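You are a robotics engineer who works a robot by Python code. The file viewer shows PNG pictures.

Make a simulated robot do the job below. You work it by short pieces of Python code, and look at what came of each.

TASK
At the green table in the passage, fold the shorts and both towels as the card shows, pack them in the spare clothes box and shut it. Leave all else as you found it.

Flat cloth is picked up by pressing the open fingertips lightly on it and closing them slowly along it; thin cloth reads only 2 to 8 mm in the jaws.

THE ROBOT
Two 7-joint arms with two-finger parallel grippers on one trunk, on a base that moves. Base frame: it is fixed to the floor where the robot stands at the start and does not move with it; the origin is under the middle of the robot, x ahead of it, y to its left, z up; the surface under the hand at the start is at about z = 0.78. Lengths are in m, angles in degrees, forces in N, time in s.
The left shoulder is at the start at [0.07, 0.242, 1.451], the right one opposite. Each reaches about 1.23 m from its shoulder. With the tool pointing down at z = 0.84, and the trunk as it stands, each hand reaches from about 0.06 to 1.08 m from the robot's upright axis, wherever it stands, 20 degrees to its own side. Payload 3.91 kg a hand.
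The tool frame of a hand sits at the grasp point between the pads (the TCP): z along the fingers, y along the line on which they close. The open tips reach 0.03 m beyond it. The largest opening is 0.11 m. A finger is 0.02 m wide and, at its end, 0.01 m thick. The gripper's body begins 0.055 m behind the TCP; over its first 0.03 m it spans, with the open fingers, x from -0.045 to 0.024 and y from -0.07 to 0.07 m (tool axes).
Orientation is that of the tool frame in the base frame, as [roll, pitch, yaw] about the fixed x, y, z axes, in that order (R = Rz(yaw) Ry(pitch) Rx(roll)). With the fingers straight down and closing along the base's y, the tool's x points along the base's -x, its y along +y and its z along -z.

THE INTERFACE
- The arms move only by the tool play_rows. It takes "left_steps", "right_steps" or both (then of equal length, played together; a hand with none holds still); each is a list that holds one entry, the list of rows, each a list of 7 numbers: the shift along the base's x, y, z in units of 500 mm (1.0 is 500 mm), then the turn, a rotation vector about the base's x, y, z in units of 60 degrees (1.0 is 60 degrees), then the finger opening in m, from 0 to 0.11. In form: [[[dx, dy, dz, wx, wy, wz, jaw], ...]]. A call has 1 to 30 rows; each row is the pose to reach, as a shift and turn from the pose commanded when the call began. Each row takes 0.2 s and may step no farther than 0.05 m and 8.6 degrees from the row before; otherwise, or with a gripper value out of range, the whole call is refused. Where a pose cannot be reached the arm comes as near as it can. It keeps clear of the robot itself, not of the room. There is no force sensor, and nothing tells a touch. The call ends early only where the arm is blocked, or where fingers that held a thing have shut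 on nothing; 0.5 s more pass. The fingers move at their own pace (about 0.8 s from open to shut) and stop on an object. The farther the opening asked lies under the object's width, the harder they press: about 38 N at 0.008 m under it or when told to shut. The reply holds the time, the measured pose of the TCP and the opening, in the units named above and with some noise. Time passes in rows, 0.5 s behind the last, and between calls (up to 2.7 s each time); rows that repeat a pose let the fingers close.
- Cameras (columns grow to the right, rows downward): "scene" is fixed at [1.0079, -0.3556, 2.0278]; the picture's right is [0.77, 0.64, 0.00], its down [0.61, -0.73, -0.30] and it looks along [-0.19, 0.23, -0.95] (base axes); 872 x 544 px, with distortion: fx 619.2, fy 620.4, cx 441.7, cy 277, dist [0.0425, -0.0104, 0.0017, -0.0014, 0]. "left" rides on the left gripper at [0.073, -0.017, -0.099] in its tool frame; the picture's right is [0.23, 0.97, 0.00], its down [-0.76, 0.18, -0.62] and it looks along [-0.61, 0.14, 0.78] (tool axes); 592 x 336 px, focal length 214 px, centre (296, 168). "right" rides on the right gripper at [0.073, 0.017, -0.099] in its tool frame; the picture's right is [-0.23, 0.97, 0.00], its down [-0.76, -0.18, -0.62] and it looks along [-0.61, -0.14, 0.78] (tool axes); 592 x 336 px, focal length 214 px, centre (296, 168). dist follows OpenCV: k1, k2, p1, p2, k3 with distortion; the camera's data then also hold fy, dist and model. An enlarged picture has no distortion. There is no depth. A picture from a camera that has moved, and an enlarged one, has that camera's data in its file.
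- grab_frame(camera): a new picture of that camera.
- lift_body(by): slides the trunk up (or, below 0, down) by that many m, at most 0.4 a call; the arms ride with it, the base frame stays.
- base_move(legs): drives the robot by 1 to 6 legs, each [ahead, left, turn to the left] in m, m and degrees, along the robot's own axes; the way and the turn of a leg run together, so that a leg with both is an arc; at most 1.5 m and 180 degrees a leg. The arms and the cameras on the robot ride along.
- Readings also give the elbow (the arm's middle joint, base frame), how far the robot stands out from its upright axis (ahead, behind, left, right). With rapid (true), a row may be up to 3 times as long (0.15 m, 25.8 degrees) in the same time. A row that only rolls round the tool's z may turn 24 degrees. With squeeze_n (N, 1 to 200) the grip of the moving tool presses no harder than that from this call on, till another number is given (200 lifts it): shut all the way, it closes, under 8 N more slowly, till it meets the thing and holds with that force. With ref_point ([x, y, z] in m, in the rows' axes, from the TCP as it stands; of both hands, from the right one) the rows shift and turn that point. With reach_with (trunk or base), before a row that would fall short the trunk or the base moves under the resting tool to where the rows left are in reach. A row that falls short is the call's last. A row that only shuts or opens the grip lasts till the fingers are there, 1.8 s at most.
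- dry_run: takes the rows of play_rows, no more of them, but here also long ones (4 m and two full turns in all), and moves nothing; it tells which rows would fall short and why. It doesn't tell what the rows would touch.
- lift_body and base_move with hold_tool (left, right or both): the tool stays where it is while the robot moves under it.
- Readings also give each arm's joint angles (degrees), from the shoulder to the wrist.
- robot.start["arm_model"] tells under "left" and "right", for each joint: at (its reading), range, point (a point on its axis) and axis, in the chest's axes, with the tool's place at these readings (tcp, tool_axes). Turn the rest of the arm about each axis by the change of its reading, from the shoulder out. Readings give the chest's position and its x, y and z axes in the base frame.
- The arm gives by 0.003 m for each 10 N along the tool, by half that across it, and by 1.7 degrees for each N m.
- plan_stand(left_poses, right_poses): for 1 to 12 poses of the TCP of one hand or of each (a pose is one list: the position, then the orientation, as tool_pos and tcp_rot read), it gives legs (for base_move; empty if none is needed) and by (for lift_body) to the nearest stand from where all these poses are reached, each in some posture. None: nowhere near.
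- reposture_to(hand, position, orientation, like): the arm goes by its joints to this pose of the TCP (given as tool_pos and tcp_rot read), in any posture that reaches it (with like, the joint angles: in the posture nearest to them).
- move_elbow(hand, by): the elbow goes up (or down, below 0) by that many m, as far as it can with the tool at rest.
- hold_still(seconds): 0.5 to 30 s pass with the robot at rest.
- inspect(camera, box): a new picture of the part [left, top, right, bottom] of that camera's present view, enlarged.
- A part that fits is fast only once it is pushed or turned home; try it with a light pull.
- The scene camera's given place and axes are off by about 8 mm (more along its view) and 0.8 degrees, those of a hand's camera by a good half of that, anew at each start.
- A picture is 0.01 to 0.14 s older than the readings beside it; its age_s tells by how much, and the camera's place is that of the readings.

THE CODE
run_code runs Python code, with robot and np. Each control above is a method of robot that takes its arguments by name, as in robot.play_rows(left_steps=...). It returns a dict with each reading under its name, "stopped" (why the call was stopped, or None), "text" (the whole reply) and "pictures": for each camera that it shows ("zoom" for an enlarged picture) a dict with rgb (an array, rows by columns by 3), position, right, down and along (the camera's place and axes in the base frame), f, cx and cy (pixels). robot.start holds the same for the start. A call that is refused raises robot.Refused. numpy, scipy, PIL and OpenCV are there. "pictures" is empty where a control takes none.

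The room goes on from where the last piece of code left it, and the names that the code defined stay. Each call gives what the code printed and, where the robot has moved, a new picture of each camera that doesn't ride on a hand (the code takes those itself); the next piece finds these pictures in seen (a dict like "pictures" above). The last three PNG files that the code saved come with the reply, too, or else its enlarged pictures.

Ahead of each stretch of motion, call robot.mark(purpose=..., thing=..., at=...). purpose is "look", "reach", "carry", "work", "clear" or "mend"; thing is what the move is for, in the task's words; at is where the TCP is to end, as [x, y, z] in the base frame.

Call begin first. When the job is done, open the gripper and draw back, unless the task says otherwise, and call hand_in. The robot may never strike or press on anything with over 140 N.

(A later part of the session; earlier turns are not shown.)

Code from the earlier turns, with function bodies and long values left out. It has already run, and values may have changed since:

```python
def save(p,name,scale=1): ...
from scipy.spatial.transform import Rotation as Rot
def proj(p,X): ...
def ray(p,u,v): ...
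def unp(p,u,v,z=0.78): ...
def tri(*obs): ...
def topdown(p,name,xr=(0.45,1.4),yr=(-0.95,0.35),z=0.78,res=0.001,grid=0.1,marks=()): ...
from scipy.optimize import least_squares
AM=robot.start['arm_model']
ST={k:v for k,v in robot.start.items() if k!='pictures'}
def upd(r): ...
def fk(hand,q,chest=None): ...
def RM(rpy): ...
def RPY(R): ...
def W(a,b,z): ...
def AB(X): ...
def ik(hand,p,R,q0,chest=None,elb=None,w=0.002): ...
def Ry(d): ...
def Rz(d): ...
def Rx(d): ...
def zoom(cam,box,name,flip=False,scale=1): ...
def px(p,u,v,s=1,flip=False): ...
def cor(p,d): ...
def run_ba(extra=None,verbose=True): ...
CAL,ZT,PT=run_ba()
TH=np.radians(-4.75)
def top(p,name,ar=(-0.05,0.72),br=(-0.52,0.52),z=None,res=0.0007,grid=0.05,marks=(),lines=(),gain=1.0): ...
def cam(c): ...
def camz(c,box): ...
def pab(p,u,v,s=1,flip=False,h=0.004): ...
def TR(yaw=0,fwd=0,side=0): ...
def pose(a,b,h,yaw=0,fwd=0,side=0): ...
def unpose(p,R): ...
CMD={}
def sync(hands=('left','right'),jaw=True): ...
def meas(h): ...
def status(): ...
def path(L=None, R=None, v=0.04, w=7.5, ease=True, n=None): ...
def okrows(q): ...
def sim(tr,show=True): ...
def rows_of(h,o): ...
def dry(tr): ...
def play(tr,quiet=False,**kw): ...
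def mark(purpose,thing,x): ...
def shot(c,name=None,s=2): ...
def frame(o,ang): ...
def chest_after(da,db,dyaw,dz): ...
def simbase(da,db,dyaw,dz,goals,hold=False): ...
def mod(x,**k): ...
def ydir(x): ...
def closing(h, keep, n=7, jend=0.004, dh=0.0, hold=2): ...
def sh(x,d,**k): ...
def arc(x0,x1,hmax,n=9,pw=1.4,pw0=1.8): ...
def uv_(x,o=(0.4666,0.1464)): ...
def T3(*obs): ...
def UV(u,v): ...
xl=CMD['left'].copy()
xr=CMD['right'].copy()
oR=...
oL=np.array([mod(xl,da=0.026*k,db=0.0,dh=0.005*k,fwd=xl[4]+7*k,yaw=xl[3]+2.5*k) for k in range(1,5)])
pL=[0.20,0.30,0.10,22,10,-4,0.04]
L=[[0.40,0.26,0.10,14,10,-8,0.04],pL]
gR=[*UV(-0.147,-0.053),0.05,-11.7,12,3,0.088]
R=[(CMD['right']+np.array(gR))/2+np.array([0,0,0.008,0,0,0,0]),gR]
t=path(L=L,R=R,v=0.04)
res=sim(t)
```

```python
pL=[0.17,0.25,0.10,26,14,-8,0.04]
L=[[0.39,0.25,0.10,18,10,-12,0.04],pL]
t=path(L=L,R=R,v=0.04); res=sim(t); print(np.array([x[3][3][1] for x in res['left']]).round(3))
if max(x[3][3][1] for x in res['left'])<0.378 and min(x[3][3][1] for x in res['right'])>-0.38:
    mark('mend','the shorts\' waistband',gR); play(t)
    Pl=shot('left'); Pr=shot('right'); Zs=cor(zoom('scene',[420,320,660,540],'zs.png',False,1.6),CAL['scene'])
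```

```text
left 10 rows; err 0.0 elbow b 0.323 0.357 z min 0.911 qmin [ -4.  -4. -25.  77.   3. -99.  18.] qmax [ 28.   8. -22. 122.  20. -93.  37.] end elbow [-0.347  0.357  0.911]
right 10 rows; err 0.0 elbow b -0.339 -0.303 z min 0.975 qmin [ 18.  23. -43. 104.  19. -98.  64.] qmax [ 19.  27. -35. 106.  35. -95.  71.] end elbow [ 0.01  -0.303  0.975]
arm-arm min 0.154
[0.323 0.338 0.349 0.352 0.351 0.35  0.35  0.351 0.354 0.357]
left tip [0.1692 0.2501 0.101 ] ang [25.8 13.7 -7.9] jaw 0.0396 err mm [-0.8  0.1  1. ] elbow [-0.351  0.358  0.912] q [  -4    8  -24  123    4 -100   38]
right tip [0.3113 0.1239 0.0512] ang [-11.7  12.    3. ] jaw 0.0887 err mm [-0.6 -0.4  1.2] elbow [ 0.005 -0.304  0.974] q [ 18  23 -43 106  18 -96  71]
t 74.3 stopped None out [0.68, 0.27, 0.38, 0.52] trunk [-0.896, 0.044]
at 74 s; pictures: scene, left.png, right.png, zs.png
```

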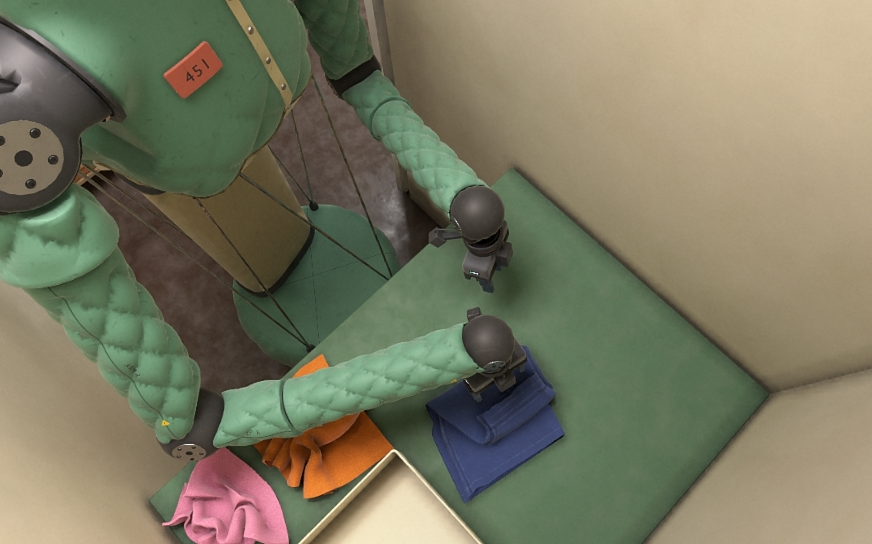

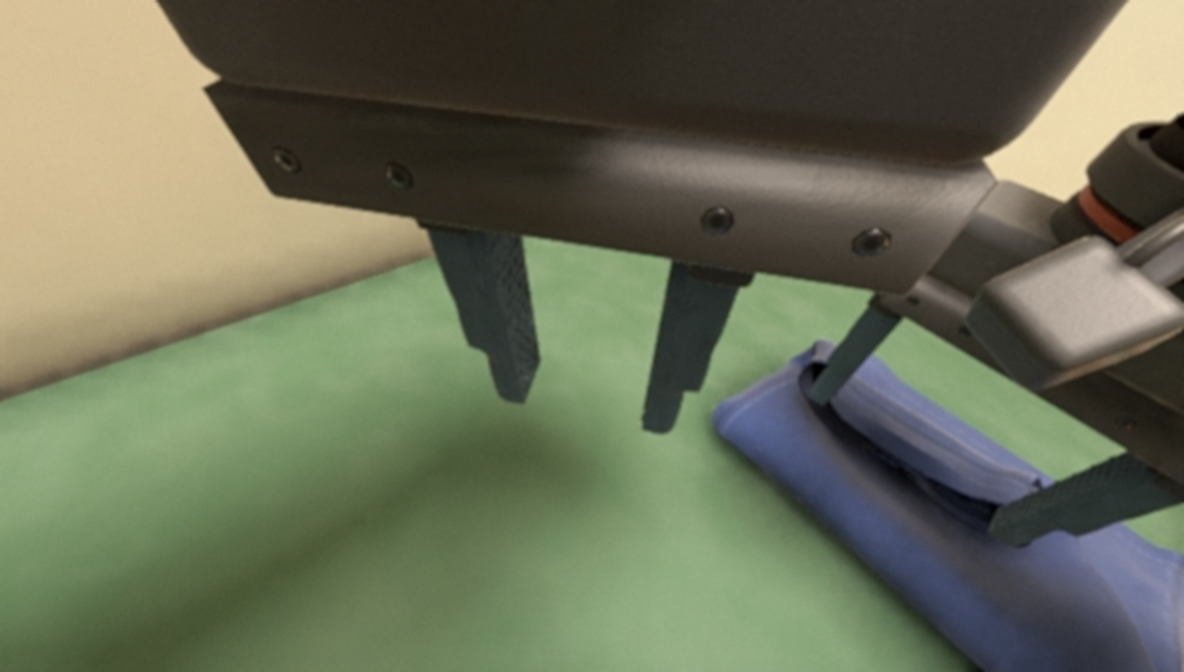

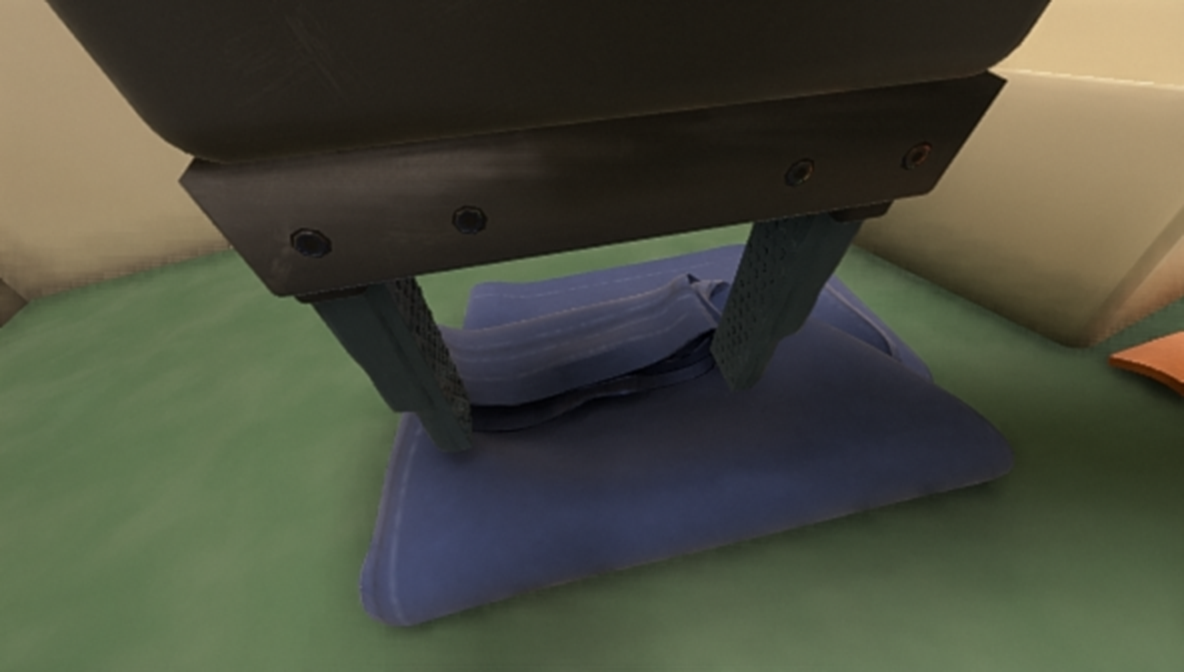

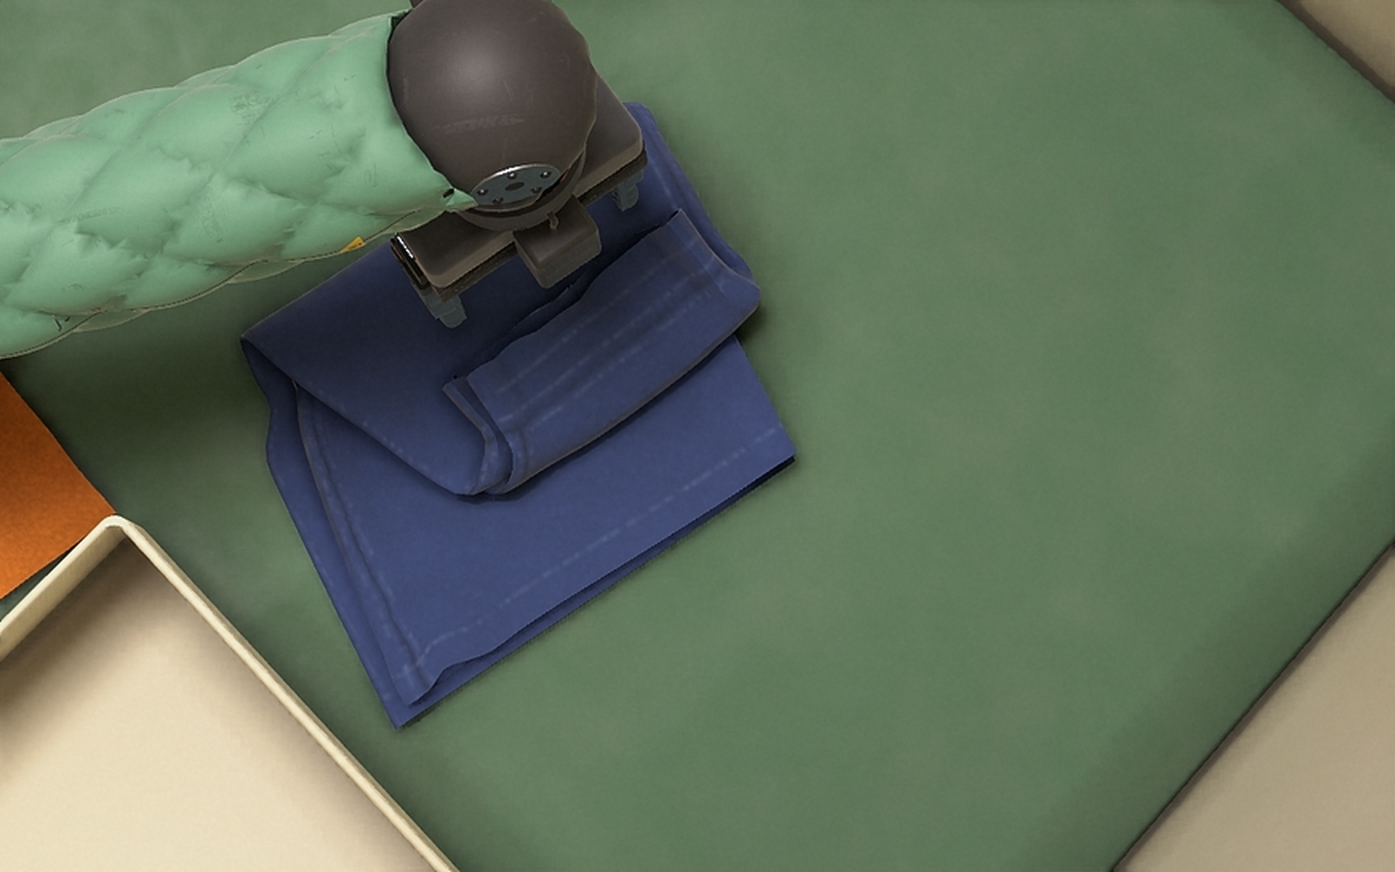

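```python
def wpR(u,h,fwd=8,v=-0.053,jaw=0.088): return [*UV(u,v),h,-11.7,fwd,1.5,jaw]
t=path(R=[wpR(-0.147,0.02),wpR(-0.14,0.0155),wpR(-0.122,0.0155),wpR(-0.105,0.022,12),wpR(-0.088,0.034,16)],v=0.011)
mark('mend','the shorts\' waistband',wpR(-0.01,0.04)); play(t)
Pl=shot('left'); Pr=shot('right'); Zs=cor(zoom('scene',[420,320,660,540],'zs.png',False,1.6),CAL['scene'])
```

```text
left tip [0.1693 0.2501 0.1009] ang [25.8 13.7 -7.9] jaw 0.0396 err mm [-0.7  0.1  0.9] elbow [-0.351  0.358  0.912] q [  -4    8  -24  123    4 -100   38]
right tip [0.3692 0.1126 0.0349] ang [-11.8  15.9   1.3] jaw 0.0877 err mm [-0.5  0.2  0.9] elbow [ 0.03  -0.298  0.984] q [ 21  23 -44 100  16 -92  69]
t 76.7 stopped None out [0.74, 0.27, 0.38, 0.52] trunk [-0.896, 0.044]
at 77 s; pictures: scene, left.png, right.png, zs.png
```

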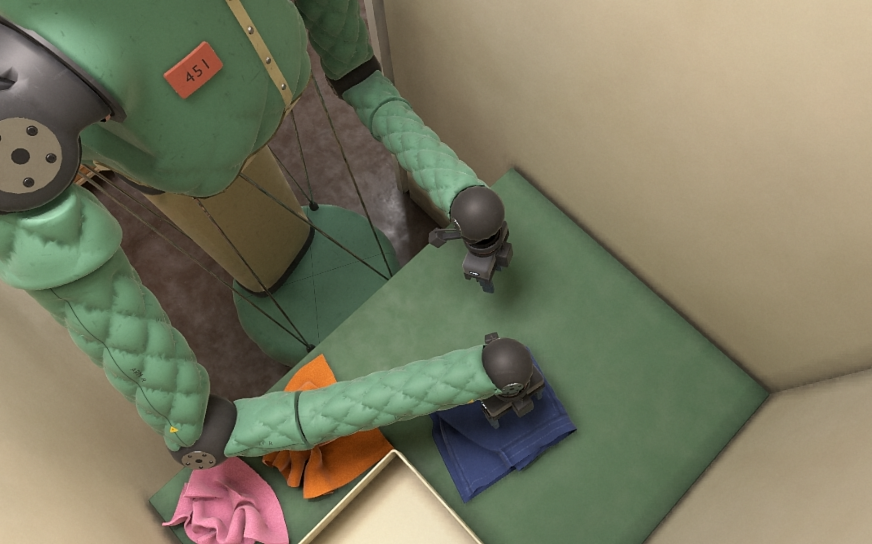

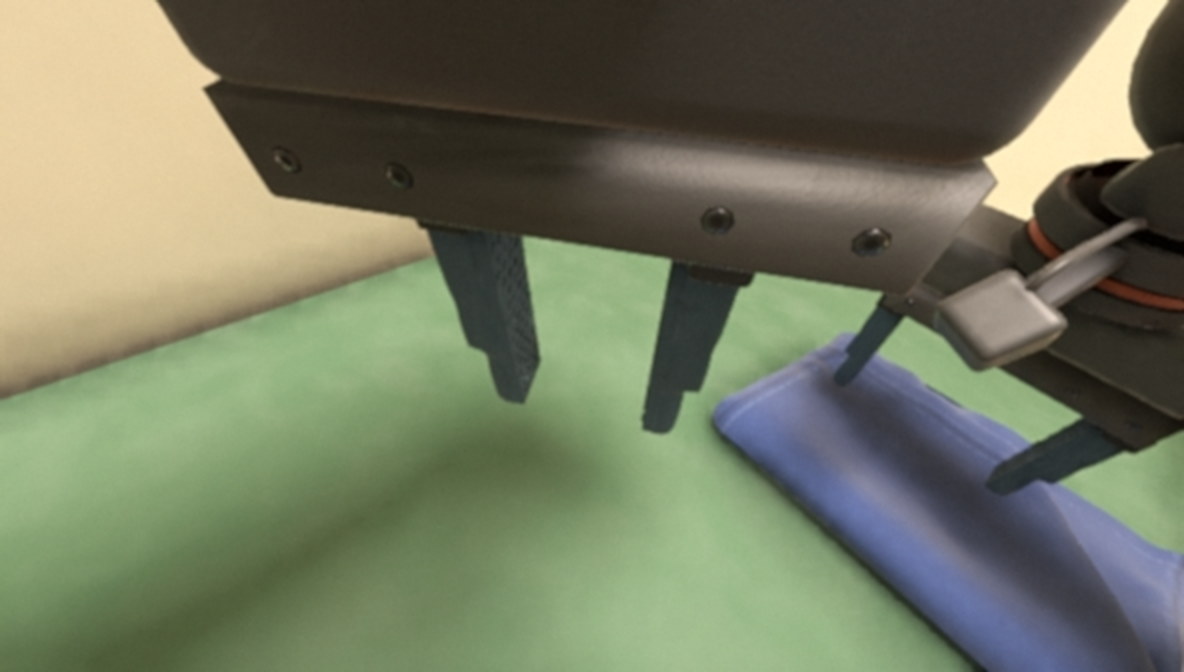

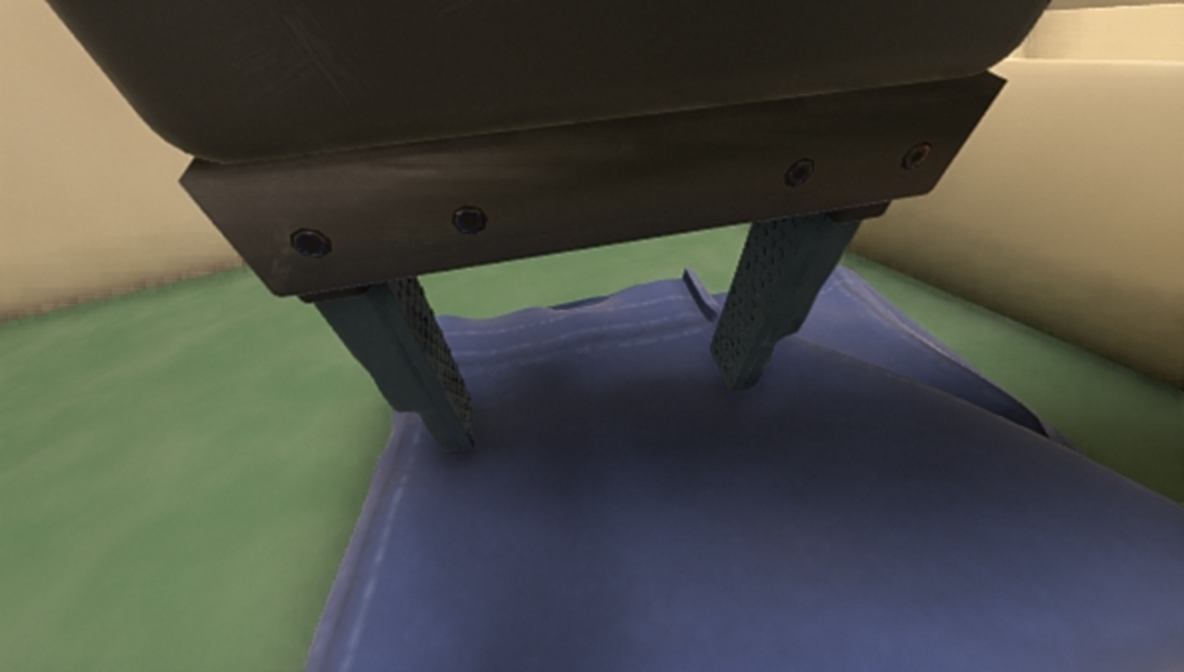

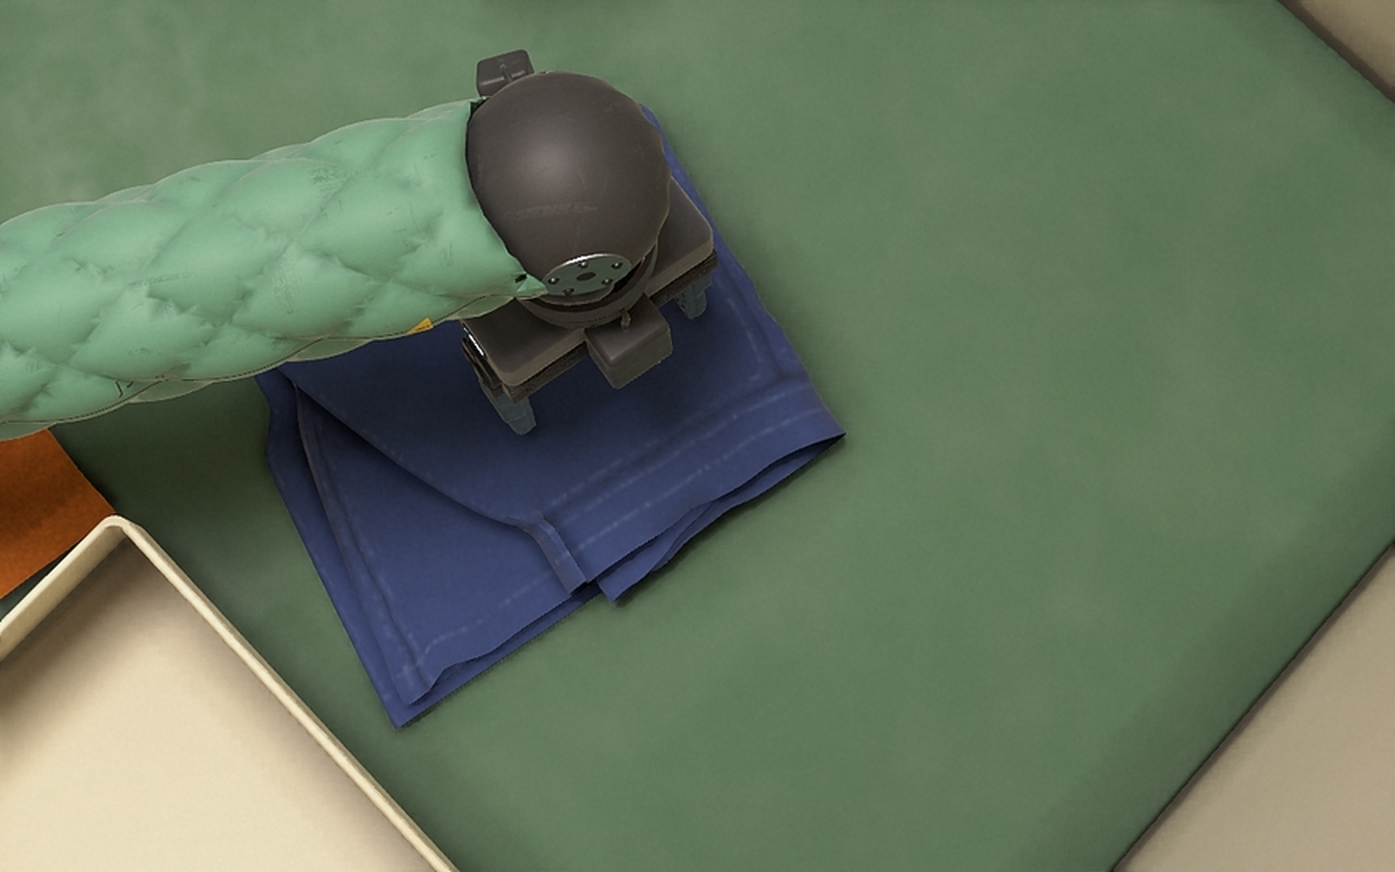

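```python
gR=[*UV(-0.176,-0.172),0.075,-11.7,0,0,0.05]
t=path(R=[wpR(-0.10,0.07,10,-0.08,0.07),gR],v=0.035); res=sim(t)
mark('reach','the folded shorts',mod(gR,h=0.005)); play(t)
# roll the hand round its own axis, first part, to see whether the elbow stays
x=CMD['right'].copy()
play({'right':np.array([mod(x,dyaw=15),mod(x,dyaw=30)])})
Zs=camz('scene',[400,320,640,540]); top(Zs,'td.png',ar=(0.18,0.55),br=(-0.14,0.3),res=0.0004,grid=0.02,z=ZT+0.012,gain=1.3);
```

```text
right 6 rows; err 0.0 elbow b -0.389 -0.302 z min 0.989 qmin [  12.   23.  -42.  101.   19. -103.   67.] qmax [ 21.  31. -35. 114.  33. -94.  69.] end elbow [-0.027 -0.389  0.995]
left tip [0.1689 0.2496 0.1012] ang [25.8 13.8 -7.9] jaw 0.0396 err mm [-1.1 -0.4  1.2] elbow [-0.351  0.358  0.913] q [  -4    8  -24  123    4 -100   37]
right tip [0.2586 0.0133 0.0763] ang [-11.6   0.2  -0.1] jaw 0.0507 err mm [-0.8 -0.4  1.3] elbow [-0.029 -0.39   0.993] q [  11   31  -35  115   32 -103   69]
t 78.8 stopped None out [0.63, 0.27, 0.38, 0.6] trunk [-0.896, 0.044]
left tip [0.1692 0.2502 0.101 ] ang [25.8 13.7 -7.9] jaw 0.0396 err mm [-0.8  0.2  1. ] elbow [-0.351  0.358  0.912] q [  -4    8  -24  123    4 -100   38]
right tip [0.2594 0.013  0.0761] ang [18.4  0.1 -0.4] jaw 0.0507 err mm [ 0.  -0.6  1.1] elbow [ 0.01  -0.421  1.026] q [  16   36  -43  115   38 -100   45]
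t 79.6 stopped None out [0.63, 0.27, 0.38, 0.64] trunk [-0.896, 0.044]
at 80 s; pictures: scene, td.png
```

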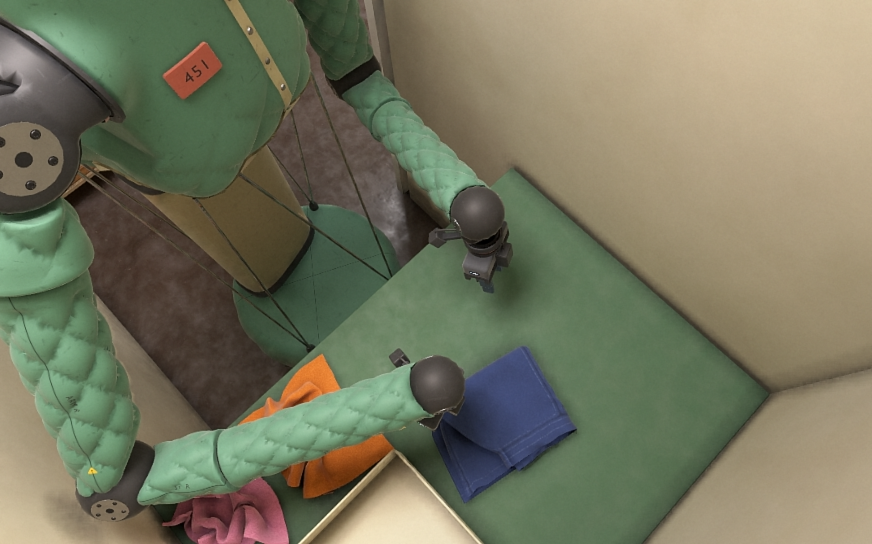

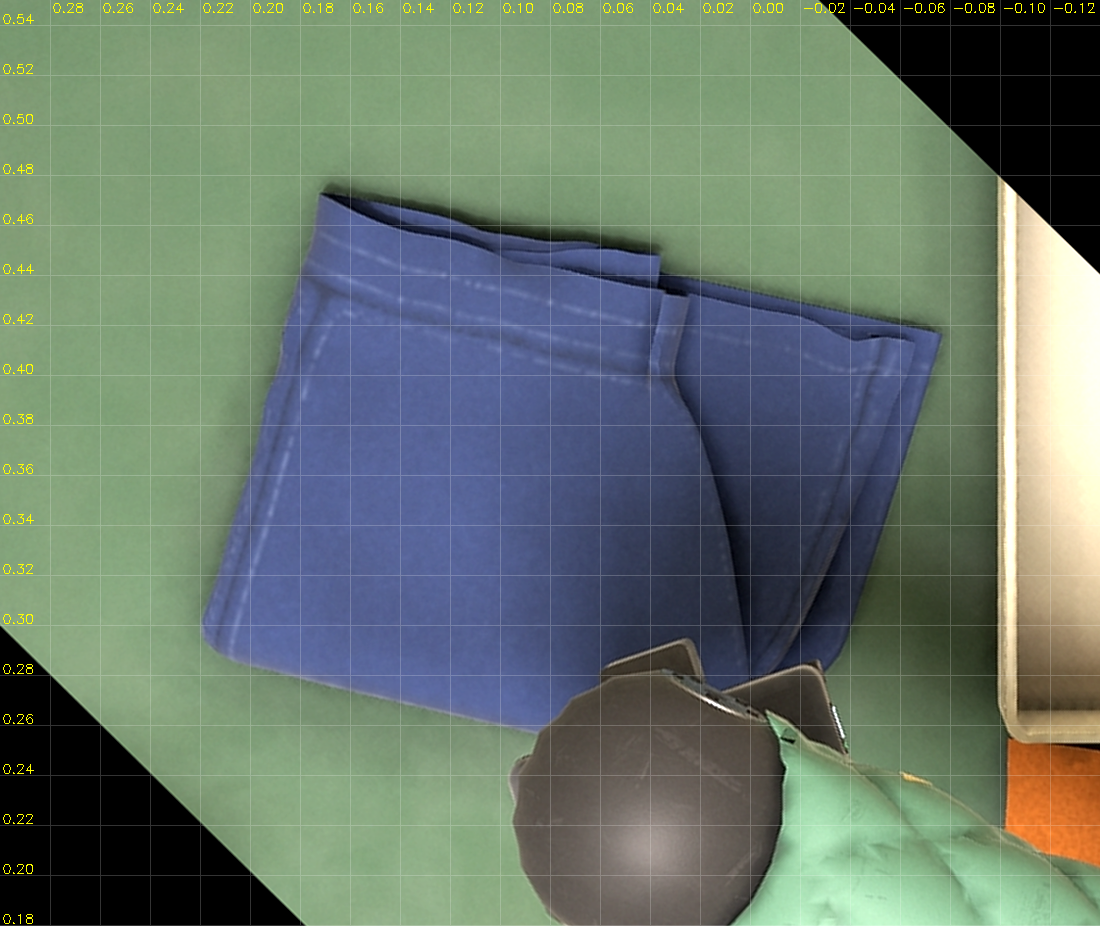

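```python
r=upd(robot.move_elbow(hand='right',by=-0.15)); status()
play_raw=play
def play(tr,quiet=False,lim=0.385,**kw):
    res=sim(tr,show=not quiet)
    for h,o in res.items():
        s=1 if h=='left' else -1
        eb=np.array([s*x[3][3][1] for x in o]); q6=np.array([x[0][5] for x in o]); now=s*AB(ST[h+'_elbow'])[1]
        risk=eb+0.012*np.minimum(np.cumsum(q6<-106),5)
        if risk.max()>max(lim,now+0.002) or max(x[1] for x in o)>0.003:
            raise RuntimeError('not played: %s elbow %.3f risk %.3f err %.4f'%(h,eb.max(),risk.max(),max(x[1] for x in o)))
        if not okrows(np.vstack([CMD[h],tr[h]])): raise RuntimeError('rows too long')
    return play_raw(tr,quiet,**kw)
def simseq(segs,ch=None,q0=None):
    # segs: list of dict(hand->waypoint list); prints elbow and wrist along the whole plan
    saveC={h:CMD[h].copy() for h in CMD}; saveS=dict(ST)
    try:
        if ch is not None: ST['chest position']=ch[0]; ST['chest axes']=ch[1].T
        if q0 is not None:
            for h in q0: ST[h+'_joint angles']=q0[h]; p,R,_=fk(h,q0[h]); CMD[h][:6]=unpose(p,R)
        for s in segs:
            t=path(L=s.get('left'),R=s.get('right')); res=sim(t)
            for h in t: CMD[h]=t[h][-1]; ST[h+'_joint angles']=res[h][-1][0]
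            print('--')
    finally:
        CMD.update(saveC); ST.update(saveS)
gl=[*UV(-0.174,-0.012),0.04,77,0,-4,0.046]; gr=[*UV(-0.181,-0.167),0.04,77,0,-4,0.046]
def both(a,bc,h,yaw,side,sp=0.155,jaw=0.0,fwd=0):
    d=np.array([-np.sin(np.radians(yaw-90)),np.cos(np.radians(yaw-90))])*sp/2
    return [a+d[0],bc+d[1],h,yaw,fwd,side,jaw],[a-d[0],bc-d[1],h,yaw,fwd,side,jaw]
def zipw(ws): return {'left':[w[0] for w in ws],'right':[w[1] for w in ws]}
simseq([{'left':[gl],'right':[gr]},zipw([both(0.33,0.085,0.12,78,-20),both(0.40,0.06,0.22,80,-30),both(0.43,0.0,0.33,84,-38)]),zipw([both(0.45,-0.245,0.33,90,-38)]),zipw([both(0.47,-0.245,0.19,90,-22),both(0.39,-0.245,0.09,90,-10),both(0.34,-0.245,0.02,90,0)])])
```

```text
left tip [0.1692 0.2505 0.1008] ang [25.8 13.7 -7.9] jaw 0.0396 err mm [-0.8  0.5  0.8] elbow [-0.35   0.358  0.912] q [  -4    8  -24  123    4 -100   38]
right tip [0.2591 0.0144 0.076 ] ang [18.4 -0.  -0.3] jaw 0.0507 err mm [-0.2  0.7  1. ] elbow [-0.18 -0.17  0.91] q [   0    2   -8  115    1 -114    5]
t 82.0 stopped None out [0.63, 0.27, 0.38, 0.32] trunk [-0.896, 0.044]
left 9 rows; err 0.0 elbow b 0.173 0.345 z min 0.909 qmin [  -3.  -16.  -25.   96.  -13. -103.   40.] qmax [   6.    6.  -15.  120.    2. -100.   76.] end elbow [-0.212  0.173  0.939]
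right 9 rows; err 0.0 elbow b -0.303 -0.177 z min 0.911 qmin [  -0.    3.  -23.  112.    3. -113.  -35.] qmax [   2.   18.   -9.  114.   15. -104.    2.] end elbow [-0.125 -0.303  0.935]
arm-arm min 0.153
--
left 10 rows; err 0.0 elbow b 0.132 0.171 z min 0.94 qmin [   6.  -23.  -23.   98.  -16. -100.   76.] qmax [ 18. -16. -15. 105. -11. -91.  89.] end elbow [-0.102  0.132  0.992]
right 10 rows; err 0.0 elbow b -0.386 -0.307 z min 0.938 qmin [   3.   19.  -25.  114.    5. -103.  -44.] qmax [  17.   31.  -17.  126.   13. -101.  -34.] end elbow [ 0.015 -0.386  1.014]
arm-arm min 0.153
--
left 8 rows; err 0.0 elbow b 0.131 0.144 z min 0.994 qmin [ 18. -23. -50.  84. -18. -92.  91.] qmax [ 32. -23. -25. 104. -13. -91. 128.] end elbow [-0.003  0.144  1.053]
right 8 rows; err 0.0 elbow b -0.54 -0.4 z min 1.018 qmin [  -1.   33.  -16.  121.   13. -101.  -61.] qmax [ 16.  46.  10. 126.  34. -83. -45.] end elbow [-0.089 -0.54   1.081]
arm-arm min 0.155
--
left 10 rows; err 0.0 elbow b 0.141 0.149 z min 1.017 qmin [ 25. -23. -50.  62. -11. -95. 128.] qmax [ 35. -22. -49.  82.   6. -90. 129.] end elbow [-0.054  0.141  1.017]
right 10 rows; err 0.0 elbow b -0.536 -0.506 z min 1.04 qmin [ -5.  41.  -4. 101.  34. -91. -66.] qmax [  4.  46.   8. 119.  40. -83. -62.] end elbow [-0.125 -0.506  1.04 ]
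arm-arm min 0.155
--
at 82 s; pictures: scene
```

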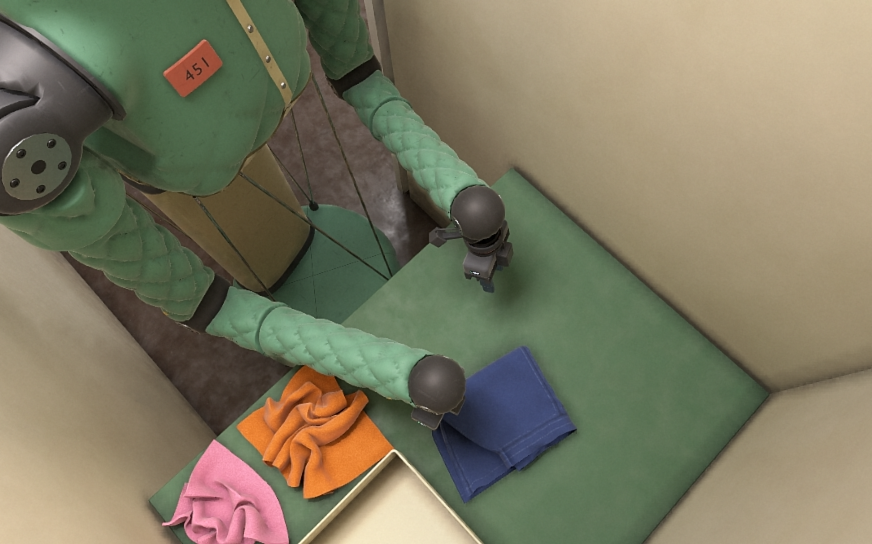

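```python
def lower(h,q,ch=None):
    q=np.array(q,float); p,R,pts=fk(h,q,ch); rg=np.array(AM[h]['range'])
    def f(x):
        pp,RR,P_=fk(h,x,ch); return [*(pp-p)*30,*Rot.from_matrix(RR@R.T).as_rotvec()*10,(P_[3][2]-0.6)*1.0]
    return least_squares(f,np.clip(q,rg[:,0]+.02,rg[:,1]-.02),bounds=(rg[:,0],rg[:,1])).x
def track(h,q,wps,ch=None,n=5):
    p,R,_=fk(h,q,ch); x0=unpose(p,R); E=[];Q=[];err=0
    for g in wps:
        if isinstance(g,str): q=lower(h,q,ch); E.append(AB(fk(h,q,ch)[2][3])); Q.append(q); continue
        g=np.array(g[:6],float)
        for s in np.linspace(1/n,1,n):
            q,e,er,pts=ik(h,*pose(*(x0+(g-x0)*s)),q,ch); E.append(AB(pts[3])); Q.append(q); err=max(err,e)
        x0=g
    E=np.array(E);Q=np.array(Q)
    return q,'eb[%.2f %.2f] q2min %.0f q4[%.0f %.0f] q6min %.0f q7[%.0f %.0f] err %.3f'%(E[:,1].min(),E[:,1].max(),Q[:,1].min(),Q[:,3].min(),Q[:,3].max(),Q[:,5].min(),Q[:,6].min(),Q[:,6].max(),err)
def stand(a,b,hd,dz=0):
    c=AB([*ST['robot x, y, heading'][:2],0]); return chest_after(a-c[0],b-c[1],hd-(ST['robot x, y, heading'][2]-np.degrees(TH)),dz)
def flip(w): return [w[0],w[1],w[2],w[3]-180,-w[4],-w[5],w[6]]
carry=[both(0.33,0.085,0.12,78,-20),both(0.41,0.06,0.22,80,-30),both(0.43,0.0,0.33,84,-38),both(0.45,-0.245,0.33,90,-38),both(0.47,-0.245,0.19,90,-22),both(0.39,-0.245,0.09,90,-10),both(0.34,-0.245,0.02,90,0)]
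for st in [(-0.44,0.02,0),(-0.47,0.03,0),(-0.47,0.05,-8),(-0.47,0.05,5)]:
    ch=stand(*st); print(st)
    for h,i,g in (('left',0,gl),('right',1,gr)):
        for fl in (0,1):
            f=(flip if fl else (lambda w:w))
            q,s1=track(h,ST[h+'_joint angles'],[f(g)],ch,8)
            _,s2=track(h,q,[f(w[i]) for w in carry],ch,3)
            _,s3=track(h,lower(h,q,ch),[f(w[i]) for w in carry],ch,3)
            print(' ',h,fl,'| go',s1[:16],'| carry',s2,'| lowered',s3)
```

```text
(-0.44, 0.02, 0)
  left 0 | go eb[0.18 0.30] q2 | carry eb[0.04 0.18] q2min -23 q4[60 101] q6min -99 q7[78 114] err 0.000 | lowered eb[0.04 0.24] q2min -23 q4[60 101] q6min -100 q7[85 114] err 0.000
  left 1 | go eb[0.36 0.49] q2 | carry eb[0.17 0.50] q2min -7 q4[60 101] q6min -91 q7[-61 -39] err 0.000 | lowered eb[0.04 0.24] q2min -23 q4[60 101] q6min -100 q7[-95 -66] err 0.000
  right 0 | go eb[-0.26 -0.24]  | carry eb[-0.49 -0.26] q2min 7 q4[81 105] q6min -100 q7[-72 -41] err 0.000 | lowered eb[-0.38 -0.16] q2min -4 q4[81 105] q6min -101 q7[-84 -56] err 0.000
  right 1 | go eb[-0.18 -0.01]  | carry eb[-0.23 -0.01] q2min -23 q4[81 105] q6min -101 q7[78 105] err 0.000 | lowered eb[-0.38 -0.16] q2min -4 q4[81 105] q6min -101 q7[96 124] err 0.000
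(-0.47, 0.03, 0)
  left 0 | go eb[0.19 0.31] q2 | carry eb[0.05 0.19] q2min -23 q4[52 97] q6min -98 q7[78 116] err 0.000 | lowered eb[0.05 0.25] q2min -23 q4[52 97] q6min -98 q7[86 116] err 0.000
  left 1 | go eb[0.37 0.48] q2 | carry eb[0.16 0.49] q2min -10 q4[52 97] q6min -88 q7[-62 -40] err 0.000 | lowered eb[0.05 0.25] q2min -23 q4[52 97] q6min -98 q7[-94 -64] err 0.000
  right 0 | go eb[-0.25 -0.23]  | carry eb[-0.48 -0.25] q2min 7 q4[76 101] q6min -99 q7[-74 -43] err 0.000 | lowered eb[-0.37 -0.15] q2min -5 q4[76 101] q6min -100 q7[-86 -57] err 0.000
  right 1 | go eb[-0.17 0.00] q | carry eb[-0.22 -0.00] q2min -23 q4[76 101] q6min -100 q7[77 104] err 0.000 | lowered eb[-0.37 -0.15] q2min -5 q4[76 101] q6min -100 q7[94 123] err 0.000
(-0.47, 0.05, -8)
  left 0 | go eb[0.20 0.32] q2 | carry eb[0.02 0.20] q2min -23 q4[58 101] q6min -99 q7[80 112] err 0.000 | lowered eb[0.05 0.26] q2min -21 q4[58 101] q6min -100 q7[87 115] err 0.000
  left 1 | go eb[0.37 0.50] q2 | carry eb[0.18 0.52] q2min -3 q4[58 101] q6min -91 q7[-58 -38] err 0.000 | lowered eb[0.05 0.26] q2min -21 q4[58 101] q6min -100 q7[-93 -65] err 0.000
  right 0 | go eb[-0.24 -0.22]  | carry eb[-0.45 -0.23] q2min 2 q4[70 96] q6min -98 q7[-78 -46] err 0.000 | lowered eb[-0.35 -0.13] q2min -8 q4[70 96] q6min -99 q7[-88 -59] err 0.000
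  right 1 | go eb[-0.16 -0.00]  | carry eb[-0.23 -0.01] q2min -23 q4[70 96] q6min -98 q7[78 104] err 0.000 | lowered eb[-0.35 -0.13] q2min -8 q4[70 96] q6min -99 q7[92 121] err 0.000
(-0.47, 0.05, 5)
  left 0 | go eb[0.20 0.33] q2 | carry eb[0.10 0.19] q2min -23 q4[43 92] q6min -97 q7[79 124] err 0.000 | lowered eb[0.10 0.26] q2min -23 q4[43 92] q6min -97 q7[88 124] err 0.000
  left 1 | go eb[0.39 0.47] q2 | carry eb[0.15 0.49] q2min -17 q4[43 92] q6min -88 q7[-63 -40] err 0.000 | lowered eb[0.10 0.26] q2min -23 q4[43 92] q6min -97 q7[-92 -56] err 0.000
  right 0 | go eb[-0.25 -0.20]  | carry eb[-0.48 -0.26] q2min 12 q4[79 104] q6min -100 q7[-74 -42] err 0.000 | lowered eb[-0.35 -0.14] q2min -2 q4[79 104] q6min -101 q7[-87 -59] err 0.000
  right 1 | go eb[-0.15 0.04] q | carry eb[-0.20 0.03] q2min -23 q4[79 104] q6min -100 q7[73 100] err 0.000 | lowered eb[-0.35 -0.14] q2min -2 q4[79 104] q6min -101 q7[93 121] err 0.000
at 82 s; pictures: none, as the robot has not moved
```

```python
def leg_to(a,b,hd):
    c=AB([*ST['robot x, y, heading'][:2],0]); h0=ST['robot x, y, heading'][2]-np.degrees(TH)
    d=Rz(-(h0+hd)/2)@np.array([a-c[0],b-c[1],0]); return [round(float(d[0]),4),round(float(d[1]),4),round(float(hd-h0),2)]
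c=AB([*ST['robot x, y, heading'][:2],0]); h0=ST['robot x, y, heading'][2]-np.degrees(TH); tgt=(-0.46,0.035,0)
ok=True
for h in ('left','right'):
    q=np.array(ST[h+'_joint angles']); p,R,_=fk(h,q); E=[]
    for s in np.linspace(.1,1,10):
        q,e,er,pts=ik(h,p,R,q,chest_after((tgt[0]-c[0])*s,(tgt[1]-c[1])*s,(tgt[2]-h0)*s,0)); E.append(AB(pts[3])[1])
    print(h,np.round(E,3),q.round()); ok&=np.abs(E).max()<0.37
print(leg_to(*tgt))
if ok:
    mark('reach','the folded shorts',gr)
    r=upd(robot.base_move(legs=[leg_to(*tgt)],hold_tool='both')); print(r['stopped']); sync(jaw=False); status(); print(AB([*ST['robot x, y, heading'][:2],0]),ST['robot x, y, heading'][2]-np.degrees(TH))
```

```text
left [0.362 0.364 0.365 0.367 0.368 0.37  0.371 0.372 0.373 0.374] [  0.  11. -11. 117.   9. -99.  39.]
right [-0.165 -0.162 -0.159 -0.157 -0.154 -0.152 -0.149 -0.147 -0.145 -0.143] [  17.   -5.  -18.   92.    0. -109.    1.]
[-0.1201, -0.0001, -14.15]
at 82 s; pictures: none, as the robot has not moved
```

```python
mark('reach','the folded shorts',gr)
r=upd(robot.base_move(legs=[leg_to(*tgt)],hold_tool='both')); print(r['stopped']); sync(jaw=False); status(); print(AB([*ST['robot x, y, heading'][:2],0]),ST['robot x, y, heading'][2]-np.degrees(TH))
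gl=[*UV(-0.170,-0.012),0.05,77,0,-6,0.046]; gr=[*UV(-0.177,-0.167),0.05,77,0,-6,0.046]
t=path(L=[gl],R=[gr]); sim(t); print(gl,gr)
```

```text
None
left tip [0.1701 0.2528 0.0995] ang [25.9 13.7 -8. ] jaw 0.0396 err mm [0. 0. 0.] elbow [-0.352  0.37   0.918] q [  0  10 -10 117   8 -99  39]
right tip [0.2603 0.0158 0.0755] ang [18.6 -0.  -0.2] jaw 0.0507 err mm [0. 0. 0.] elbow [-0.201 -0.146  0.946] q [  17   -5  -19   92    0 -110    1]
t 85.1 stopped None out [0.78, 0.27, 0.41, 0.31] trunk [-0.896, 0.044]
[-0.45733954  0.03585166  0.        ] 0.15000000000000036
left 9 rows; err 0.0 elbow b 0.191 0.359 z min 0.914 qmin [   2.  -10.  -10.   91.   -8. -102.   41.] qmax [  15.    9.   -2.  115.    7. -100.   79.] end elbow [-0.214  0.191  0.945]
right 9 rows; err 0.0 elbow b -0.253 -0.15 z min 0.947 qmin [  17.   -4.  -34.   91.    2. -109.  -42.] qmax [  21.    8.  -19.   92.   14. -100.   -2.] end elbow [-0.17  -0.253  0.958]
arm-arm min 0.155
[np.float64(0.2976986746500217), np.float64(0.16912316648314593), 0.05, 77, 0, -6, 0.046] [np.float64(0.25941208419540995), np.float64(0.01876314190426781), 0.05, 77, 0, -6, 0.046]
at 85 s; pictures: scene
```

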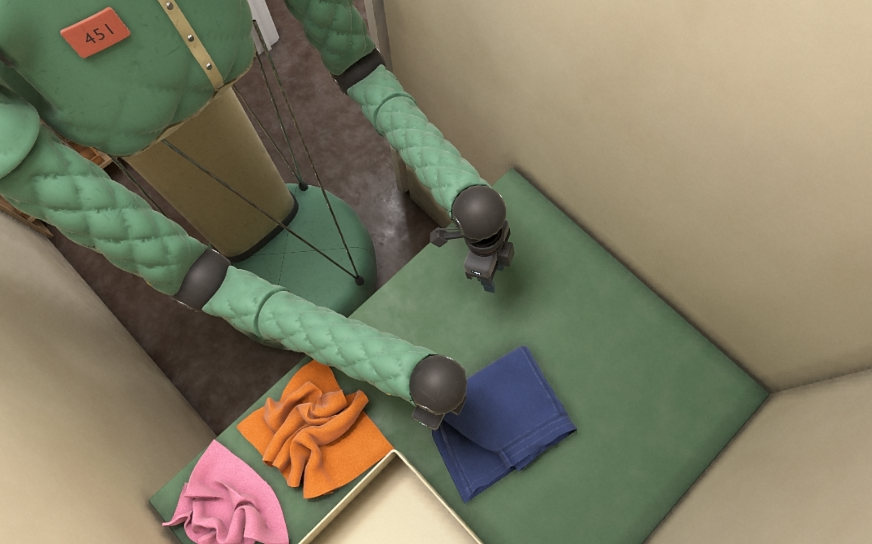

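```python
gl=[0.290,0.172,0.055,77,-3,-12,0.044]; gr=[0.254,0.016,0.055,77,0,-12,0.044]
t=path(L=[gl],R=[gr]); dry(t); play(t)
r=upd(robot.move_elbow(hand='right',by=-0.05)); status()
Pl=shot('left'); Pr=shot('right')
```

```text
every row is in reach
left 9 rows; err 0.0 elbow b 0.188 0.359 z min 0.914 qmin [   2.  -10.  -10.   95.   -5. -101.   41.] qmax [ 12.   9.   0. 115.   7. -96.  77.] end elbow [-0.24   0.188  0.937]
right 9 rows; err 0.0 elbow b -0.27 -0.151 z min 0.947 qmin [  17.   -4.  -36.   91.    1. -109.  -40.] qmax [ 19.  10. -19.  96.  10. -97.  -2.] end elbow [-0.183 -0.27   0.954]
arm-arm min 0.165
left tip [0.2899 0.1705 0.0555] ang [ 76.8  -2.7 -11.8] jaw 0.0427 err mm [-0.1 -1.5  0.5] elbow [-0.245  0.206  0.933] q [ 12  -8  -2  96  -2 -97  80]
right tip [0.2536 0.0146 0.0554] ang [ 77.    0.1 -11.9] jaw 0.0445 err mm [-0.4 -1.4  0.4] elbow [-0.186 -0.276  0.953] q [ 19  10 -37  97  10 -98 -40]
t 87.8 stopped None out [0.79, 0.27, 0.32, 0.4] trunk [-0.896, 0.044]
left tip [0.2895 0.1714 0.0555] ang [ 76.8  -2.7 -11.8] jaw 0.0427 err mm [-0.5 -0.6  0.5] elbow [-0.245  0.206  0.933] q [ 12  -8  -2  96  -2 -97  80]
right tip [0.254  0.0145 0.056 ] ang [ 77.    0.1 -11.8] jaw 0.0445 err mm [ 0.  -1.5  1. ] elbow [-0.217 -0.222  0.937] q [ 15   4 -29  97   2 -99 -48]
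t 88.7 stopped None out [0.79, 0.27, 0.32, 0.34] trunk [-0.896, 0.044]
at 89 s; pictures: scene, left.png, right.png
```

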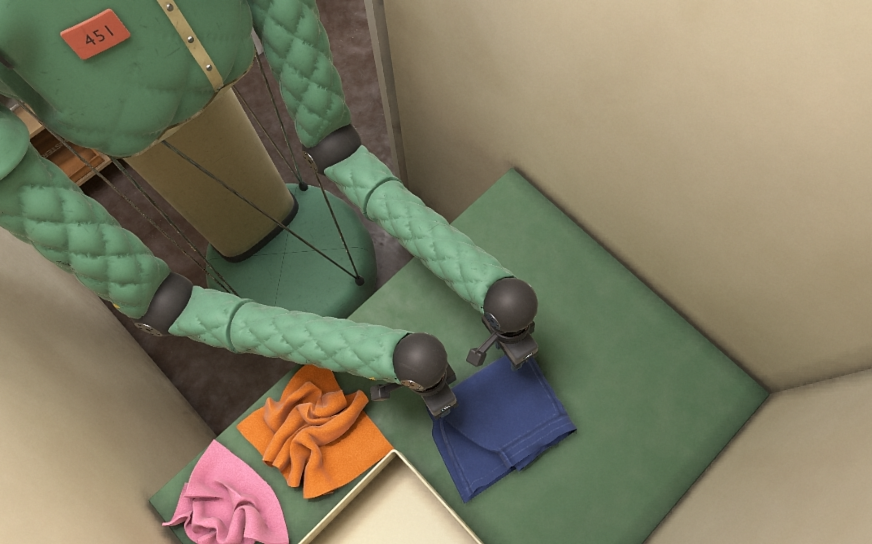

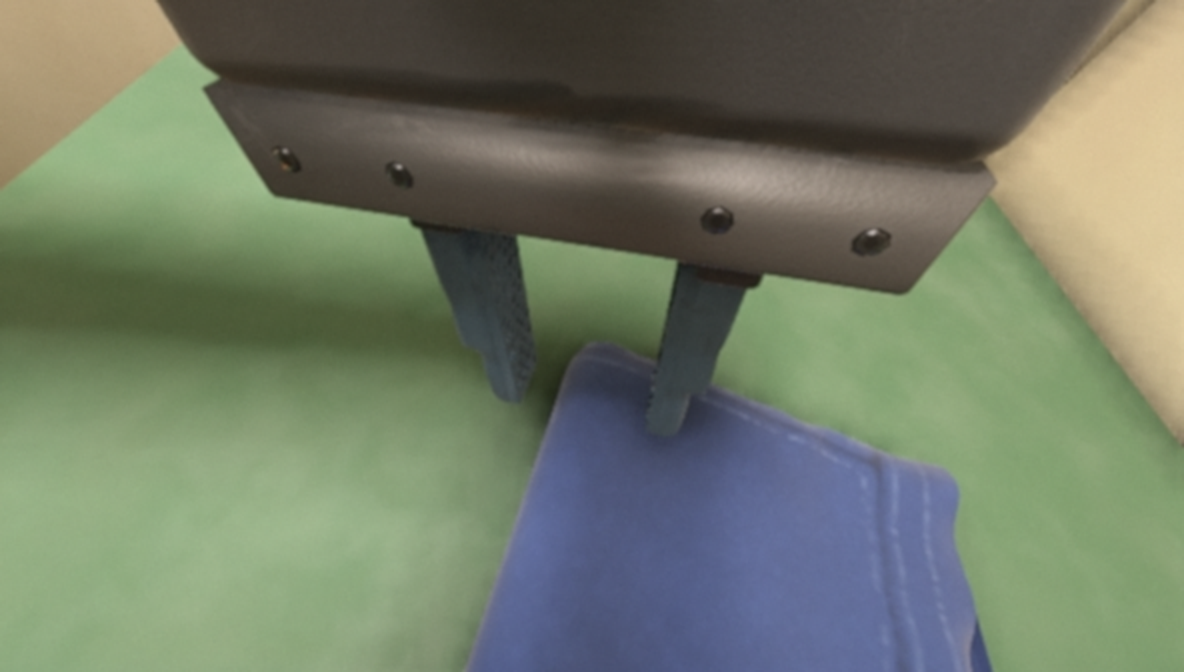

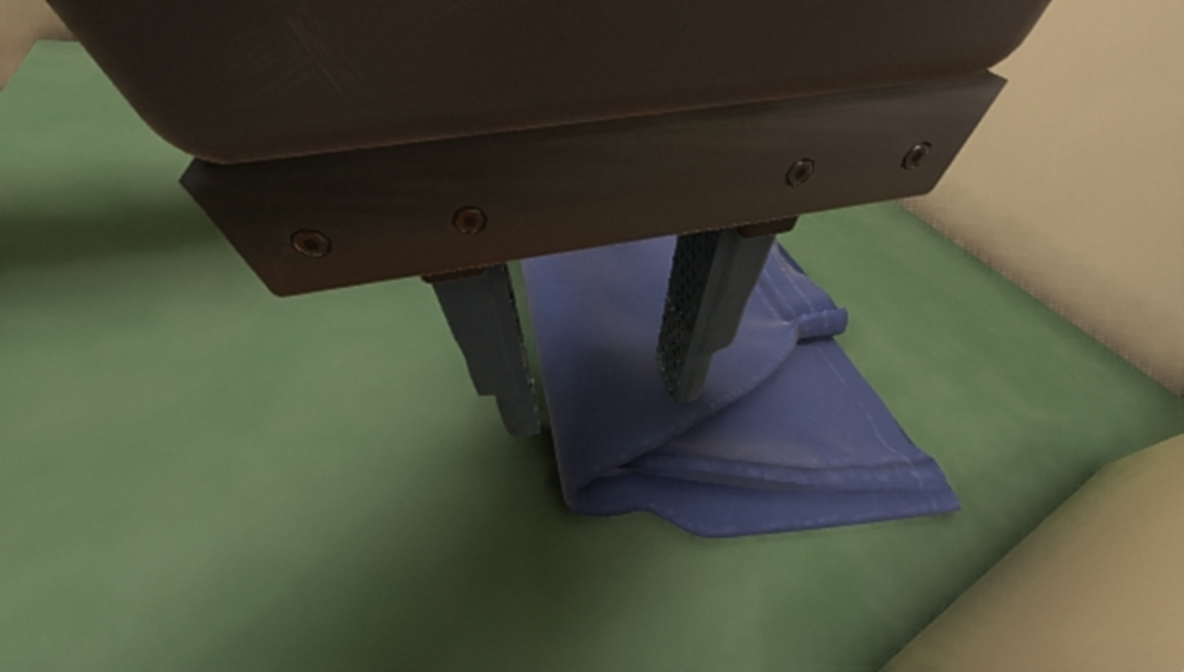

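```python
gl=[0.290,0.176,0.035,77,-3,-12,0.044]; gr=[0.2555,0.026,0.035,77,0,-12,0.044]
play(path(L=[gl,mod(gl,h=0.0055)],R=[gr,mod(gr,h=0.0055)],v=0.011))
Zl=cor(zoom('left',[180,40,420,200],'zl.png',True,2),CAL['left']); Zr=cor(zoom('right',[160,30,400,190],'zr.png',True,2),CAL['right'])
```

```text
left 6 rows; err 0.0 elbow b 0.21 0.214 z min 0.931 qmin [ 11.  -8.  -2.  91.  -2. -96.  79.] qmax [ 12.  -7.  -2.  95.  -2. -91.  80.] end elbow [-0.247  0.214  0.931]
right 6 rows; err 0.0 elbow b -0.216 -0.212 z min 0.936 qmin [ 15.   3. -30.  90.   2. -98. -48.] qmax [ 15.   3. -29.  95.   2. -93. -47.] end elbow [-0.219 -0.212  0.936]
arm-arm min 0.158
left tip [0.2891 0.1756 0.0068] ang [ 76.9  -2.7 -11.7] jaw 0.0427 err mm [-0.9 -0.4  1.3] elbow [-0.254  0.209  0.93 ] q [ 11  -7  -2  92  -2 -92  79]
right tip [0.2553 0.0245 0.0078] ang [ 77.    0.1 -11.9] jaw 0.0445 err mm [-0.2 -1.5  2.3] elbow [-0.222 -0.217  0.935] q [ 14   3 -30  92   2 -94 -47]
t 90.2 stopped None out [0.79, 0.27, 0.32, 0.33] trunk [-0.896, 0.044]
at 91 s; pictures: scene, zl.png, zr.png
```

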